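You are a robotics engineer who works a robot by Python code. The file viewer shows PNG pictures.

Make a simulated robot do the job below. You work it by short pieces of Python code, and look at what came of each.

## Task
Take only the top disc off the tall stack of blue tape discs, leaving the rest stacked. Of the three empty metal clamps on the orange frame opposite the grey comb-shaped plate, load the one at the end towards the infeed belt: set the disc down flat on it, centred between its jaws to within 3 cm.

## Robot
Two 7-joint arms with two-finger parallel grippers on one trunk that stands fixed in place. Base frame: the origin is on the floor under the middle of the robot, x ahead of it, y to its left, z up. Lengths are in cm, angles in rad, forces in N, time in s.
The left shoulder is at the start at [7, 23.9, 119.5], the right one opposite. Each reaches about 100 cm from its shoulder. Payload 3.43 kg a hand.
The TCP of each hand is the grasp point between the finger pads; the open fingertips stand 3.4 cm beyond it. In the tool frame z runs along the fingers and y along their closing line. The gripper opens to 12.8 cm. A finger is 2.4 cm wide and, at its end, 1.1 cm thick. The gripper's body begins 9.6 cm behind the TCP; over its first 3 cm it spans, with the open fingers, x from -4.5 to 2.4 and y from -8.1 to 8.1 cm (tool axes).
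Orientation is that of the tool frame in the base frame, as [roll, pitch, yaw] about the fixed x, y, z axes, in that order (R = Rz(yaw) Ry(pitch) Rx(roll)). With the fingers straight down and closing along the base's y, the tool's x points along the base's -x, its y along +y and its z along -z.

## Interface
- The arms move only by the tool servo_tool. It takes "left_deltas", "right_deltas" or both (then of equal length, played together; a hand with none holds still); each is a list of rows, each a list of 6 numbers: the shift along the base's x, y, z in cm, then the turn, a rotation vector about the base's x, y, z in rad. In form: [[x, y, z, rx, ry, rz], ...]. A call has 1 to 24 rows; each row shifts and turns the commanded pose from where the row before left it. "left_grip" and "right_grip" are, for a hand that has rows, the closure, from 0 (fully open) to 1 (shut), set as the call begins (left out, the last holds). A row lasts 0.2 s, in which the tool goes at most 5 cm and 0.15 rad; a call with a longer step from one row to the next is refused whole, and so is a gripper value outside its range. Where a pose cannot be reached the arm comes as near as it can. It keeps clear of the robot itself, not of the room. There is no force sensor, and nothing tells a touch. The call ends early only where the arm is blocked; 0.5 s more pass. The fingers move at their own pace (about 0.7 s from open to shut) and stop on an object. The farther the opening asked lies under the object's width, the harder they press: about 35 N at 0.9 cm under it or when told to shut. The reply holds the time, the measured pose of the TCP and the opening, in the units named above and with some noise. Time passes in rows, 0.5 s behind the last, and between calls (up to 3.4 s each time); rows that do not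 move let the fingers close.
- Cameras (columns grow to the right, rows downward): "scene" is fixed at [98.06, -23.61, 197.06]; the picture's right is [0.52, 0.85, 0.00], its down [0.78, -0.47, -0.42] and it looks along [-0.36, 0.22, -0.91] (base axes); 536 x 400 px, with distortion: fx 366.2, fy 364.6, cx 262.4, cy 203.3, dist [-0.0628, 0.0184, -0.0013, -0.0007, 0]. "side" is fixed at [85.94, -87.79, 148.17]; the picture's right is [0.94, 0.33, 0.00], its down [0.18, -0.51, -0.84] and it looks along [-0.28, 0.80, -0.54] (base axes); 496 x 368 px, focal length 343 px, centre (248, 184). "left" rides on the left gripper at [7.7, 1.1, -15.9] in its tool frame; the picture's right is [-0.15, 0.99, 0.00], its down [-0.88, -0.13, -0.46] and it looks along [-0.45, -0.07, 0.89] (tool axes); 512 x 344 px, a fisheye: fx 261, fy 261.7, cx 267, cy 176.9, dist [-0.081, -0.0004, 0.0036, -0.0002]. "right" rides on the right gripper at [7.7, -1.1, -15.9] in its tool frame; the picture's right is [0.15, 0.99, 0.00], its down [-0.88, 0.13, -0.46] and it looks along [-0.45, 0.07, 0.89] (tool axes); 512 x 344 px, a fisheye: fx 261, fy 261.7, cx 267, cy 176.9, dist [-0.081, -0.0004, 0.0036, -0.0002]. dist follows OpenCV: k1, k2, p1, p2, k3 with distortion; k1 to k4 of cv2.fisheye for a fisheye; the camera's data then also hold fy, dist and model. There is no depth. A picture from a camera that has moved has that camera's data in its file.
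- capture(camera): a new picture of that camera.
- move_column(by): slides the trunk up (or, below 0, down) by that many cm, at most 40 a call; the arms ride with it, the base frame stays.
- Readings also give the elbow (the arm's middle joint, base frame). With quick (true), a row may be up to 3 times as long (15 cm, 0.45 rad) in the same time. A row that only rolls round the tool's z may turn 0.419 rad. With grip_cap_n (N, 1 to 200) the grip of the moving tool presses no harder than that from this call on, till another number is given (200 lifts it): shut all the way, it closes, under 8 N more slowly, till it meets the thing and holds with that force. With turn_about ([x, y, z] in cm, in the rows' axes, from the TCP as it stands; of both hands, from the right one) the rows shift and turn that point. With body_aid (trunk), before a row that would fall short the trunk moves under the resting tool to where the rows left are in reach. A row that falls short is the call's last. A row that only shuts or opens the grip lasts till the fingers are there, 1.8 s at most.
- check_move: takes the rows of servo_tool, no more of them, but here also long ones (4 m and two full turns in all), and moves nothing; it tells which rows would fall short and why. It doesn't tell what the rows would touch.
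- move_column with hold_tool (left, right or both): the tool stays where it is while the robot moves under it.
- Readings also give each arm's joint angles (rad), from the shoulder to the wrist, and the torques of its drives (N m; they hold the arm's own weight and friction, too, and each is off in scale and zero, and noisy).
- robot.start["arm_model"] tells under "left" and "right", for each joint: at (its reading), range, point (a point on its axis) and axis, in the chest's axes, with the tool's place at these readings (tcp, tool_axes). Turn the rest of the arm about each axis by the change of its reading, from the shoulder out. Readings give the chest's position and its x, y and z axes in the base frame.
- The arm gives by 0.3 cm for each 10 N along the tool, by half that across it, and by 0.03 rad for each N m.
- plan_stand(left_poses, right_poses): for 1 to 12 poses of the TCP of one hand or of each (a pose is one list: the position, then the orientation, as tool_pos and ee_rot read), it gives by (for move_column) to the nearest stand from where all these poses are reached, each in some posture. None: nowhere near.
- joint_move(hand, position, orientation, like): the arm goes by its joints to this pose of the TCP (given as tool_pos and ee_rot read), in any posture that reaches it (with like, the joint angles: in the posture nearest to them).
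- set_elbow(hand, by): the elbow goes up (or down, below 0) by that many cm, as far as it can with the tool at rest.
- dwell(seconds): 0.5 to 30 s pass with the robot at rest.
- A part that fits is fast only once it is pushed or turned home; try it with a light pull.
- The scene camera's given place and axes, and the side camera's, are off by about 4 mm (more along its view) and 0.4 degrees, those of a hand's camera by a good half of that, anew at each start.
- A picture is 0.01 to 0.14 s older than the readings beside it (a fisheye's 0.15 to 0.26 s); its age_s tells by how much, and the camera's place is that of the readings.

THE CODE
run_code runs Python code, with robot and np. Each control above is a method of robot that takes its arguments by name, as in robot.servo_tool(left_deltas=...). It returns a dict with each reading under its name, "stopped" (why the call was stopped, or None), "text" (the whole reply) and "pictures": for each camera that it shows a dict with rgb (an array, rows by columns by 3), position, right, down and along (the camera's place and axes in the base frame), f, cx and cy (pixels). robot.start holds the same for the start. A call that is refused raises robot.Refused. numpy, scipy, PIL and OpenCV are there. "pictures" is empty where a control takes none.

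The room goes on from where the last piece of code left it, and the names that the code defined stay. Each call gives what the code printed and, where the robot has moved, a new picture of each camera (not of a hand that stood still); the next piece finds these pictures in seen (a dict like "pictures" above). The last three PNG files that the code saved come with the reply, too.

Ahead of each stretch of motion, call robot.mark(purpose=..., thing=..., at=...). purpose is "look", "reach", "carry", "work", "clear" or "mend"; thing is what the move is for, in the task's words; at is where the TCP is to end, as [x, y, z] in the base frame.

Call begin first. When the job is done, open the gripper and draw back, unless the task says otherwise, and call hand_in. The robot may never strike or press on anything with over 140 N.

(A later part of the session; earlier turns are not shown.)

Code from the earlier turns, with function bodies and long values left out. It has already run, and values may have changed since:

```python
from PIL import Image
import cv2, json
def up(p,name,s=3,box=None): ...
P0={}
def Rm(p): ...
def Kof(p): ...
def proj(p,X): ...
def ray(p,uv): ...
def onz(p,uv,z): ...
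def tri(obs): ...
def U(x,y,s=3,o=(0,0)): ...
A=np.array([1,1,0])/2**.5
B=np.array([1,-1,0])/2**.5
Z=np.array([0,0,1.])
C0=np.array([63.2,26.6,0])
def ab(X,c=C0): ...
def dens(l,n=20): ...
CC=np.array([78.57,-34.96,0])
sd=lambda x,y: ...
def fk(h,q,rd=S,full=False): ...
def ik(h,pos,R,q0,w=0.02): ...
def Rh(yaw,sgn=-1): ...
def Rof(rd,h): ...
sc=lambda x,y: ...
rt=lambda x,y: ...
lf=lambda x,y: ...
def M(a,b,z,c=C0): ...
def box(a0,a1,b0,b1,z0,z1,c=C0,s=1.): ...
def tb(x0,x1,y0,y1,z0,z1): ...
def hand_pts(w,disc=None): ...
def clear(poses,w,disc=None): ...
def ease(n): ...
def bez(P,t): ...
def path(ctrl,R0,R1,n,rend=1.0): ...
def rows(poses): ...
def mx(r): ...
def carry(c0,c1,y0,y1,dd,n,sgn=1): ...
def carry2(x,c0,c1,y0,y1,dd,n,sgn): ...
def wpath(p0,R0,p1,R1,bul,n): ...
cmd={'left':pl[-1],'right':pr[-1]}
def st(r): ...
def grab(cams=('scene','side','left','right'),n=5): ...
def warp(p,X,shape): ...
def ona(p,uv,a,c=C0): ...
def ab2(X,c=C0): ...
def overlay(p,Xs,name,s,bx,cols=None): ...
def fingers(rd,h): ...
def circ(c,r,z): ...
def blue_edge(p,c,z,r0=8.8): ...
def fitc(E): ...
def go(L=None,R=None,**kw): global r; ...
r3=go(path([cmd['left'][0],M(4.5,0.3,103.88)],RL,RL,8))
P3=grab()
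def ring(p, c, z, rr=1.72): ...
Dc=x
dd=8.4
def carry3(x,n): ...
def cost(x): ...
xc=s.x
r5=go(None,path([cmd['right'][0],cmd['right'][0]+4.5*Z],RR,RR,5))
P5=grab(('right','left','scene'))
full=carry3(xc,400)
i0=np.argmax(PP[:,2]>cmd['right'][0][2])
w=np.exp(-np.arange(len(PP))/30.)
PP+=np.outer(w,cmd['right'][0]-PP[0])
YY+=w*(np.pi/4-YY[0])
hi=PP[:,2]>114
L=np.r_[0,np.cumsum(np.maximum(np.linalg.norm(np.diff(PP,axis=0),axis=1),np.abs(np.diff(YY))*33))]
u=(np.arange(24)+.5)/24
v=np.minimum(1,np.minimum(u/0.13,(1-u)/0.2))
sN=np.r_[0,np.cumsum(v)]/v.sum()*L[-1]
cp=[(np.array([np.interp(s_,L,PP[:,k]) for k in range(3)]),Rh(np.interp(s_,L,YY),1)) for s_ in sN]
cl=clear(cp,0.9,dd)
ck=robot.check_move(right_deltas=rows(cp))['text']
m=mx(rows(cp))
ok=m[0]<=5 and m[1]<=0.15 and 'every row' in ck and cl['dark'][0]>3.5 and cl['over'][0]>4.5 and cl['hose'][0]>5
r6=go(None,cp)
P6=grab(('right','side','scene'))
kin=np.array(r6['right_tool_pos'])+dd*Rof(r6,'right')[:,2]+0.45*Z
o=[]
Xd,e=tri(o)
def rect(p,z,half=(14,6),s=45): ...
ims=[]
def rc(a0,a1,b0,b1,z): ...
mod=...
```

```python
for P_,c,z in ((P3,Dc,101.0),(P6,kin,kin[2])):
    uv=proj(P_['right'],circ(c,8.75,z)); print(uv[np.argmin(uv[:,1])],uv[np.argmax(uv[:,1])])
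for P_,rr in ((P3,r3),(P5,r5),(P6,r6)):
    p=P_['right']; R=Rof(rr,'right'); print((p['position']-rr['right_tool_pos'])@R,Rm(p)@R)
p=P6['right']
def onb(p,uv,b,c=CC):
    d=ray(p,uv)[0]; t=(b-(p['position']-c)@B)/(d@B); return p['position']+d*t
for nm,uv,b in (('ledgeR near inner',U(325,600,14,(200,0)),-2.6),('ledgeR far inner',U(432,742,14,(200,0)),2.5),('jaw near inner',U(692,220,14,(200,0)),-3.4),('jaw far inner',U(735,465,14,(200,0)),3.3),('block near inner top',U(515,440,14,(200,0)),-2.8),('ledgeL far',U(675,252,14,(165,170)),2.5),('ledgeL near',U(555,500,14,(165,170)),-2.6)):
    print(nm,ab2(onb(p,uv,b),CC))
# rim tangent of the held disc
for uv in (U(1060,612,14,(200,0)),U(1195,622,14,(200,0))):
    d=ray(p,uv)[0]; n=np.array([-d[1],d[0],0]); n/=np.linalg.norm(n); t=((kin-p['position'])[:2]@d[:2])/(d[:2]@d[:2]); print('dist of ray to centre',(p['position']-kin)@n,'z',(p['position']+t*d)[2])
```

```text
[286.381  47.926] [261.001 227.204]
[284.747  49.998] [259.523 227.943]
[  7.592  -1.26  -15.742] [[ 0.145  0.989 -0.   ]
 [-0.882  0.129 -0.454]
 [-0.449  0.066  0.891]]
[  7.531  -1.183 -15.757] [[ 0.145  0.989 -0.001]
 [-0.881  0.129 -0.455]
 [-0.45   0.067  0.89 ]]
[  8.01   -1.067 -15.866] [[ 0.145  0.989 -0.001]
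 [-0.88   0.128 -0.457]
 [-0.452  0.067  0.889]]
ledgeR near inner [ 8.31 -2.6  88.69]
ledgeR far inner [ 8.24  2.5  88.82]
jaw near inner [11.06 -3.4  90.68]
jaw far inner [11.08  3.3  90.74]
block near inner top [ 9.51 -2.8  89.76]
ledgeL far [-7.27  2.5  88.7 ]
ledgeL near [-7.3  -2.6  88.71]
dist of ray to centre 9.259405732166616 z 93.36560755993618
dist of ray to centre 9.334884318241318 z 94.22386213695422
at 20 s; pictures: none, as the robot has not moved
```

```python
RC=cmd['right'][1]; p0=cmd['right'][0]; p1=p0+0.12*A+0.27*B-4.5*Z
r7=go(None,path([p0,p1+2.6*Z,p1+1.0*Z,p1],RC,RC,9))
P7=grab(('right','side','scene'))
up(P7['side'],'a.png',8,(215,215,370,345)); up(P7['scene'],'b.png',9,(135,265,255,375)); up(P7['right'],'c.png',5,(170,0,370,250))
kin=np.array(r7['right_tool_pos'])+dd*Rof(r7,'right')[:,2]+0.45*Z; o=[]
for c in ('scene','side'):
    x=ring(P7[c],kin,kin[2]); o.append((P7[c],proj(P7[c],[x[0],x[1],kin[2]])[0]))
Xd,e=tri(o); print('tri',ab2(Xd,CC),e,'kin',ab2(kin,CC))
```

```text
time: 22.1
left_tool_pos: [51.74, 46.52, 117.18]
left_ee_rot: [-3.141, 0.001, -2.355]
left_opening: 5.12
left_joint angles: [2.227, 1.169, -1.845, 1.768, -1.26, 1.847, -1.751]
left_joint torques: [16.09, -11.72, 9.45, -2.02, -0.02, -0.21, 0.02]
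left_elbow: [23.0, 61.98, 130.8]
right_tool_pos: [71.55, -30.05, 89.56]
right_ee_rot: [1.565, -0.001, 0.957]
right_opening: 0.84
right_joint angles: [0.351, 0.269, -0.527, 1.751, -1.028, -1.222, 2.789]
right_joint torques: [15.76, 1.75, 3.97, 5.95, -0.8, 0.57, 0.0]
right_elbow: [23.94, -33.74, 81.18]
right joints allow a turn about the tool's z of: [0.349, -6.283]
trunk travel left (down, up): [-67.5, 26.5]
chest position: [0.38, 0.3, 119.34]
chest axes: [[1.0, 0.0, -0.0034], [0.0, 1.0, -0.0012], [0.0034, 0.0012, 1.0]]
left [  6.  -22.2 117.2] err [-0.15  0.12  0.18] [ 0.    -0.001  0.001]
right [-34.2  46.   89.6] err [-0.16  0.1   0.26] [-0.003 -0.005 -0.003]
tri [-0.06 -0.01 89.91] [[0.1, -0.0], [-0.1, 0.0]] kin [-0.06 -0.16 90.06]
at 22 s; pictures: scene, right, side, a.png, b.png, c.png
```

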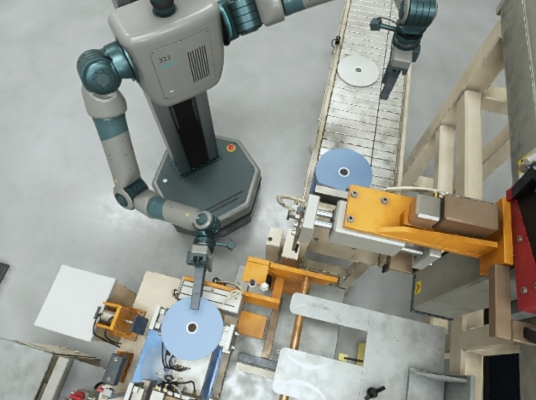

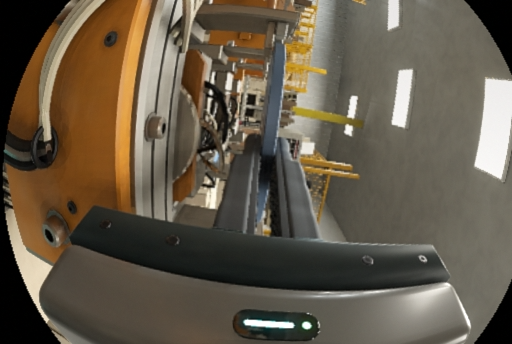

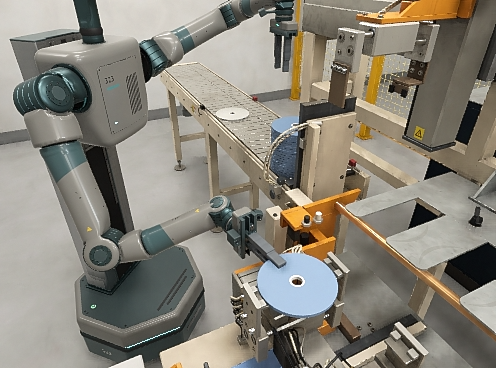

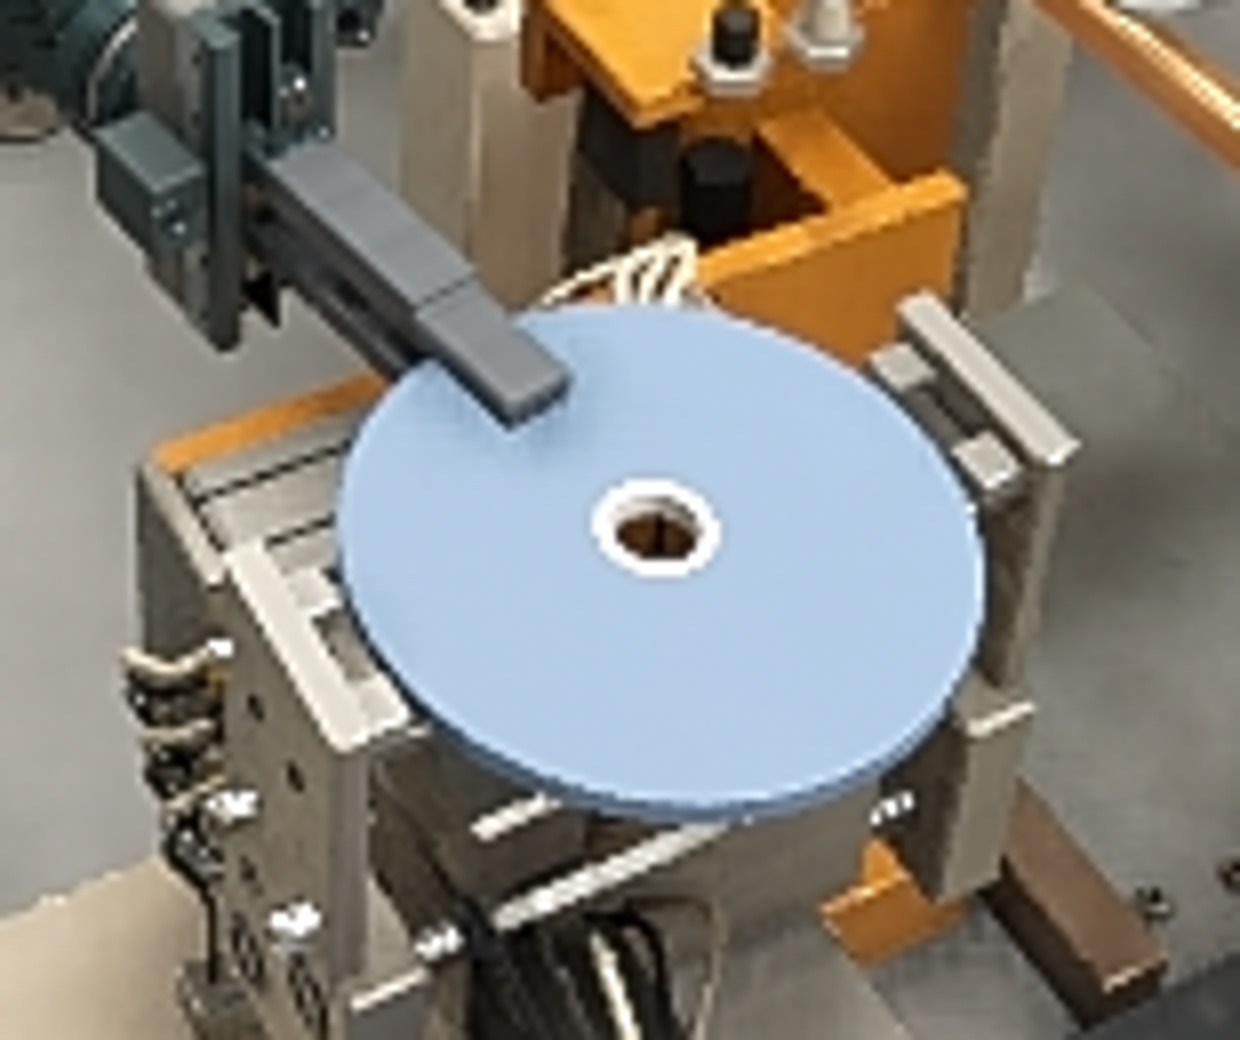

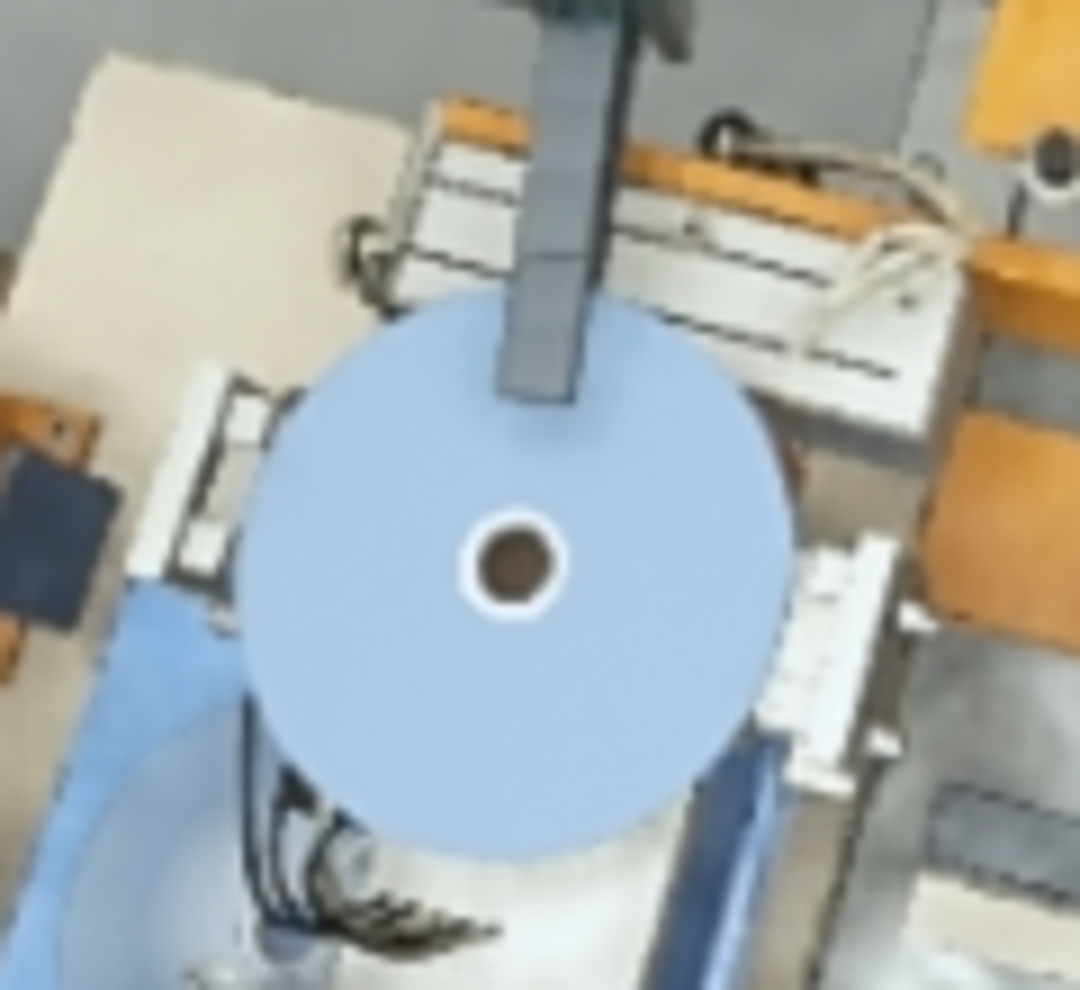

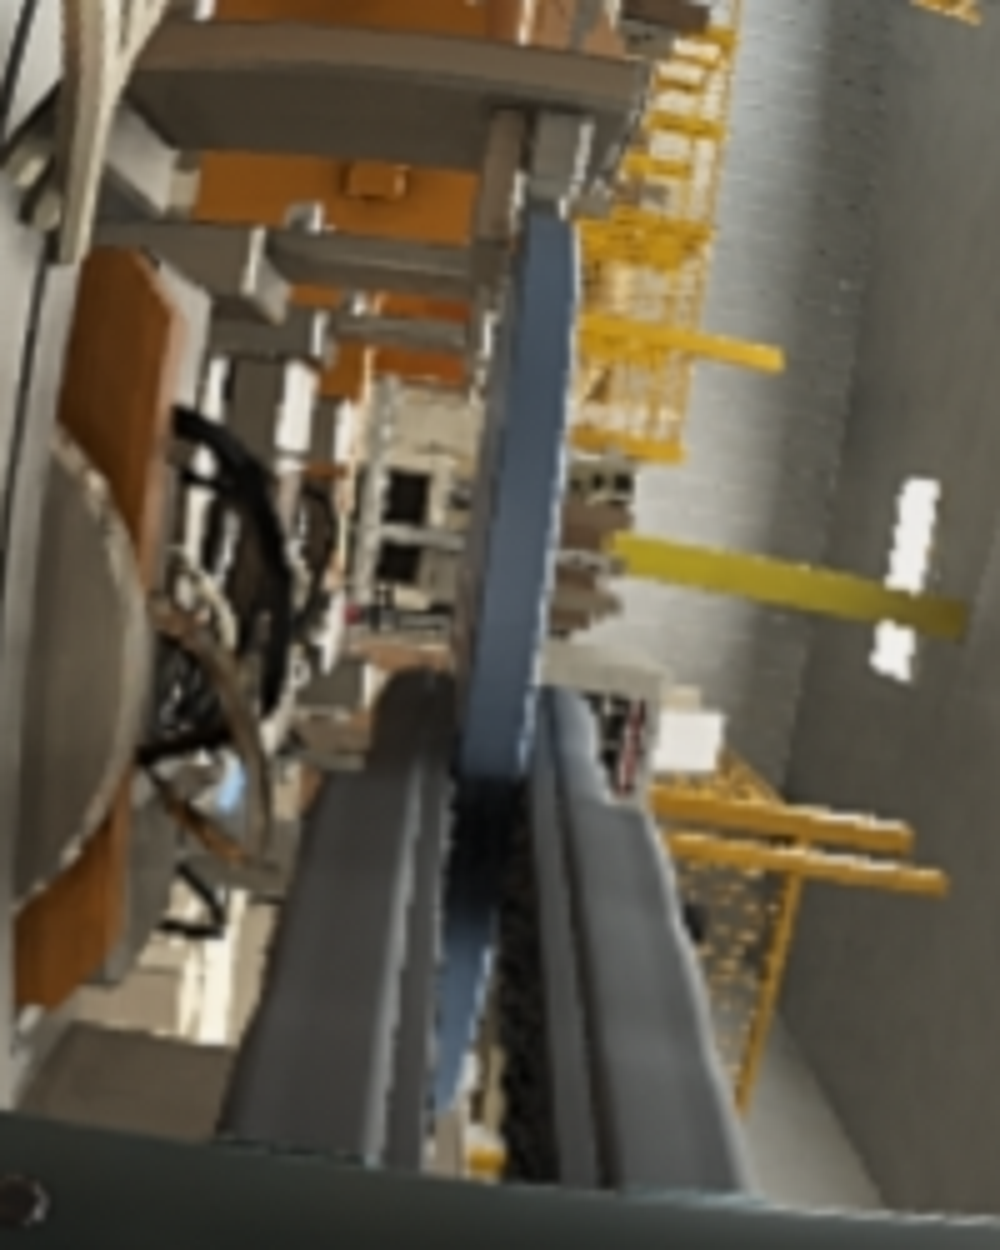

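```python
p0=cmd['right'][0]; zt=RC[:,2]
pm=p0-6.5*zt+0.15*Z; pe=p0-14*zt+10*Z
back=path([p0,p0-10*zt+0.15*Z,p0-12*zt+0.5*Z,pe],RC,RC,11)
for p,R in back: print(((p-p0)@zt).round(1),(p-p0)[2].round(2),end=' | ')
Rp=[cmd['right']]*3+back
ck=robot.check_move(right_deltas=rows(Rp))['text']; print(ck,mx(rows(Rp)),clear(back,3.8))
```

```text
0.0 0.0 | -0.6 0.01 | -2.3 0.05 | -4.6 0.15 | -7.0 0.42 | -9.1 1.02 | -10.8 2.1 | -12.0 3.73 | -12.9 5.75 | -13.5 7.81 | -13.9 9.39 | -14.0 10.0 | every row is in reach (np.float64(2.39), np.float64(0.0)) {'dark': (np.float64(19.7), 0), 'hose': (np.float64(10.6), 9), 'over': (np.float64(27.8), 11), 'bracket': (np.float64(3.9), 0), 'plate': (np.float64(1.8), 0), 'jaws': (np.float64(8.4), 0), 'belt': (np.float64(16.9), 5), 'stack': (np.float64(23.4), 11), 'left': (np.float64(47.0), 11)}
at 22 s; pictures: scene, side
```

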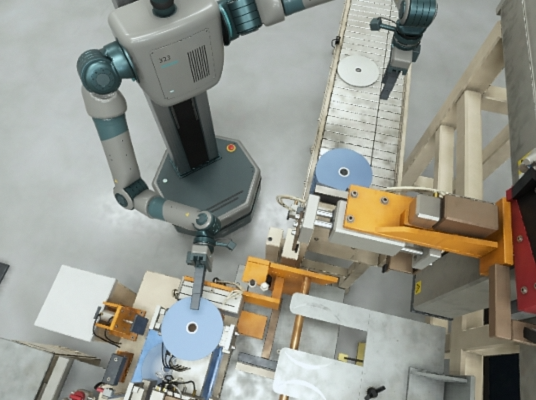

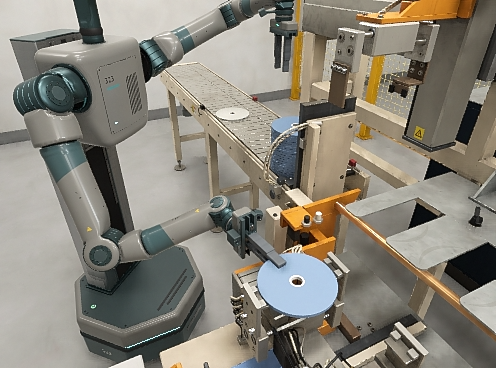

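```python
robot.mark(purpose='clear',thing='top blue tape disc',at=pe.round(1).tolist())
r8=go(None,[cmd['right']]*4+back,right_grip=0.68)
P8=grab()
o=[]
for c in ('scene','side'):
    x=ring(P8[c],CC,89.95); o.append((P8[c],proj(P8[c],[x[0],x[1],89.95])[0]))
Xd,e=tri(o); print('disc vs clamp centre',ab2(Xd,CC),e)
x=ring(P8['left'],C0,100.1); print('stack top',x,ab2([x[0],x[1],0]))
overlay(P8['side'],[circ(Xd,8.75,Xd[2])],'a.png',7,(215,215,370,345)); up(P8['right'],'b.png',4,(60,0,340,250)); up(P8['left'],'c.png',5,(40,0,240,180))
```

```text
time: 25.9
left_tool_pos: [51.74, 46.51, 117.18]
left_ee_rot: [-3.141, 0.001, -2.355]
left_opening: 5.12
left_joint angles: [2.227, 1.168, -1.845, 1.766, -1.26, 1.847, -1.749]
left_joint torques: [16.41, -11.8, 9.01, -2.06, -0.05, -0.21, 0.06]
left_elbow: [23.29, 62.12, 130.67]
right_tool_pos: [59.95, -21.91, 99.41]
right_ee_rot: [1.574, -0.001, 0.958]
right_opening: 4.11
right_joint angles: [0.284, 0.138, -0.627, 2.187, -1.117, -1.487, 2.405]
right_joint torques: [13.06, -1.73, 3.08, 5.43, -0.93, 0.74, 0.1]
right_elbow: [21.52, -27.5, 79.08]
right joints allow a turn about the tool's z of: [0.698, -5.76]
trunk travel left (down, up): [-67.5, 26.5]
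chest position: [0.43, 0.2, 119.37]
chest axes: [[1.0, 0.0, -0.003], [0.0, 1.0, -0.0016], [0.003, 0.0016, 1.0]]
left [  6.  -22.2 117.2] err [-0.15  0.11  0.18] [ 0.    -0.001  0.001]
right [-36.6  32.   99.4] err [-0.3   0.21  0.11] [ 0.003  0.002 -0.002]
disc vs clamp centre [-0.06 -0.05 89.92] [[0.0, -0.0], [-0.0, 0.0]]
stack top [63.088 26.427  1.707] [-0.2   0.04  0.  ]
at 26 s; pictures: scene, right, side, a.png, b.png, c.png
```

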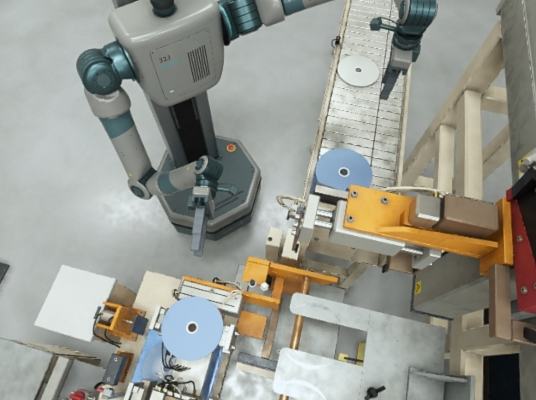

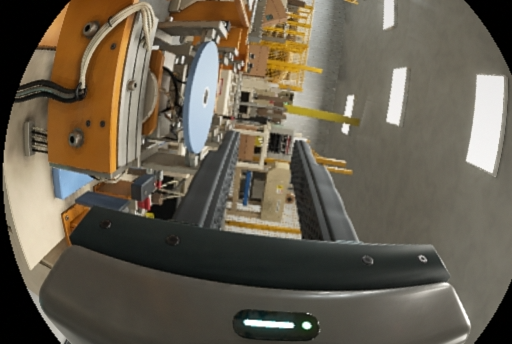

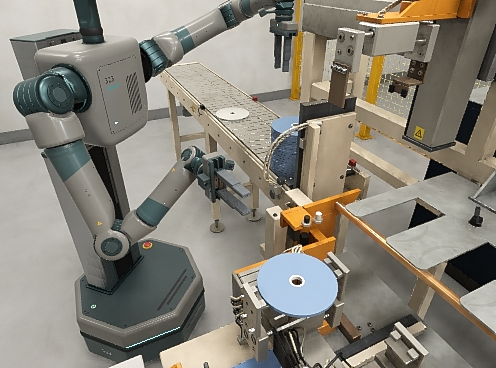

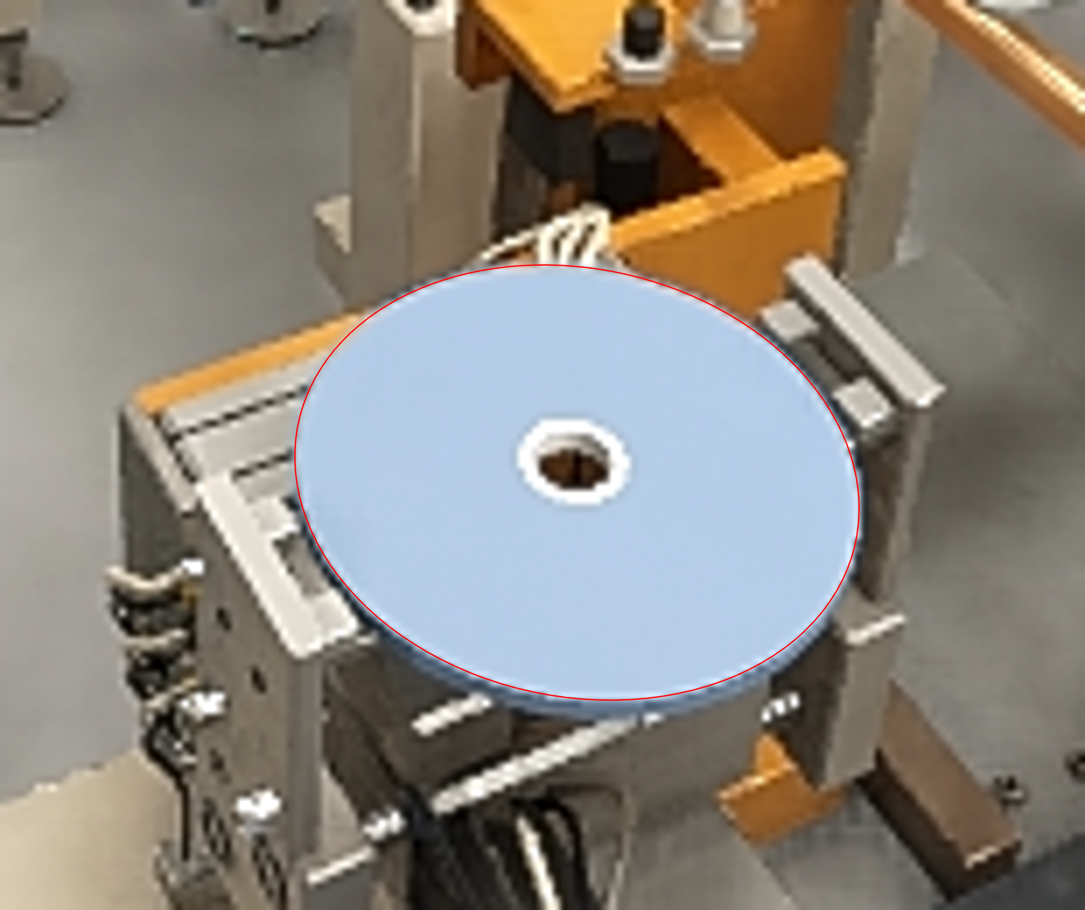

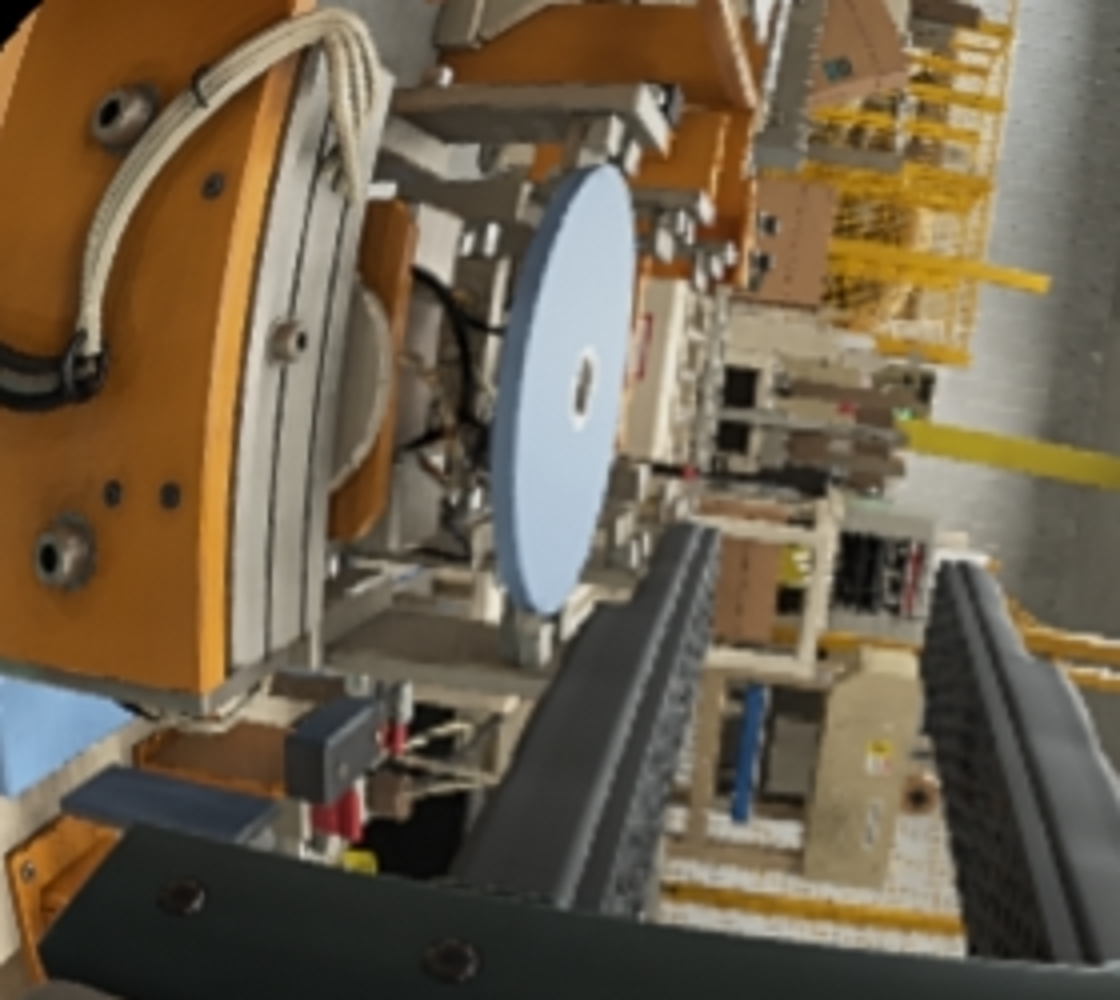

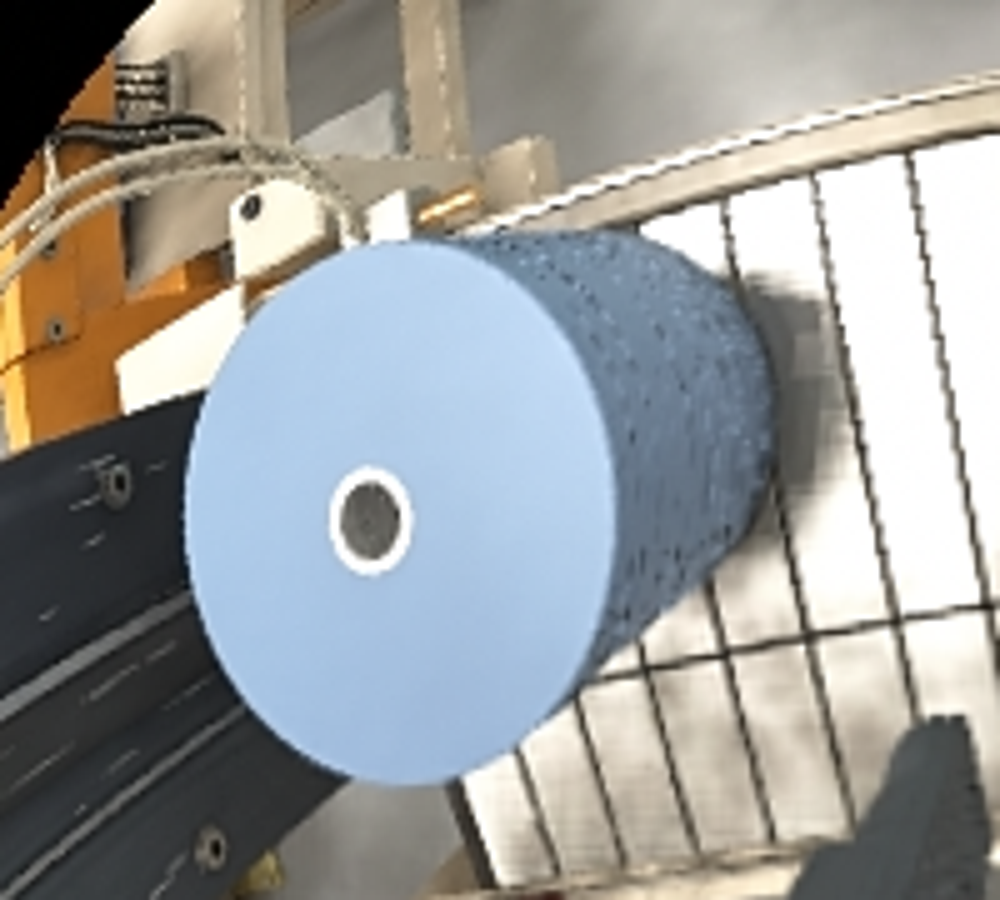

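Request:
hand_in()

```text
Handed in.
```

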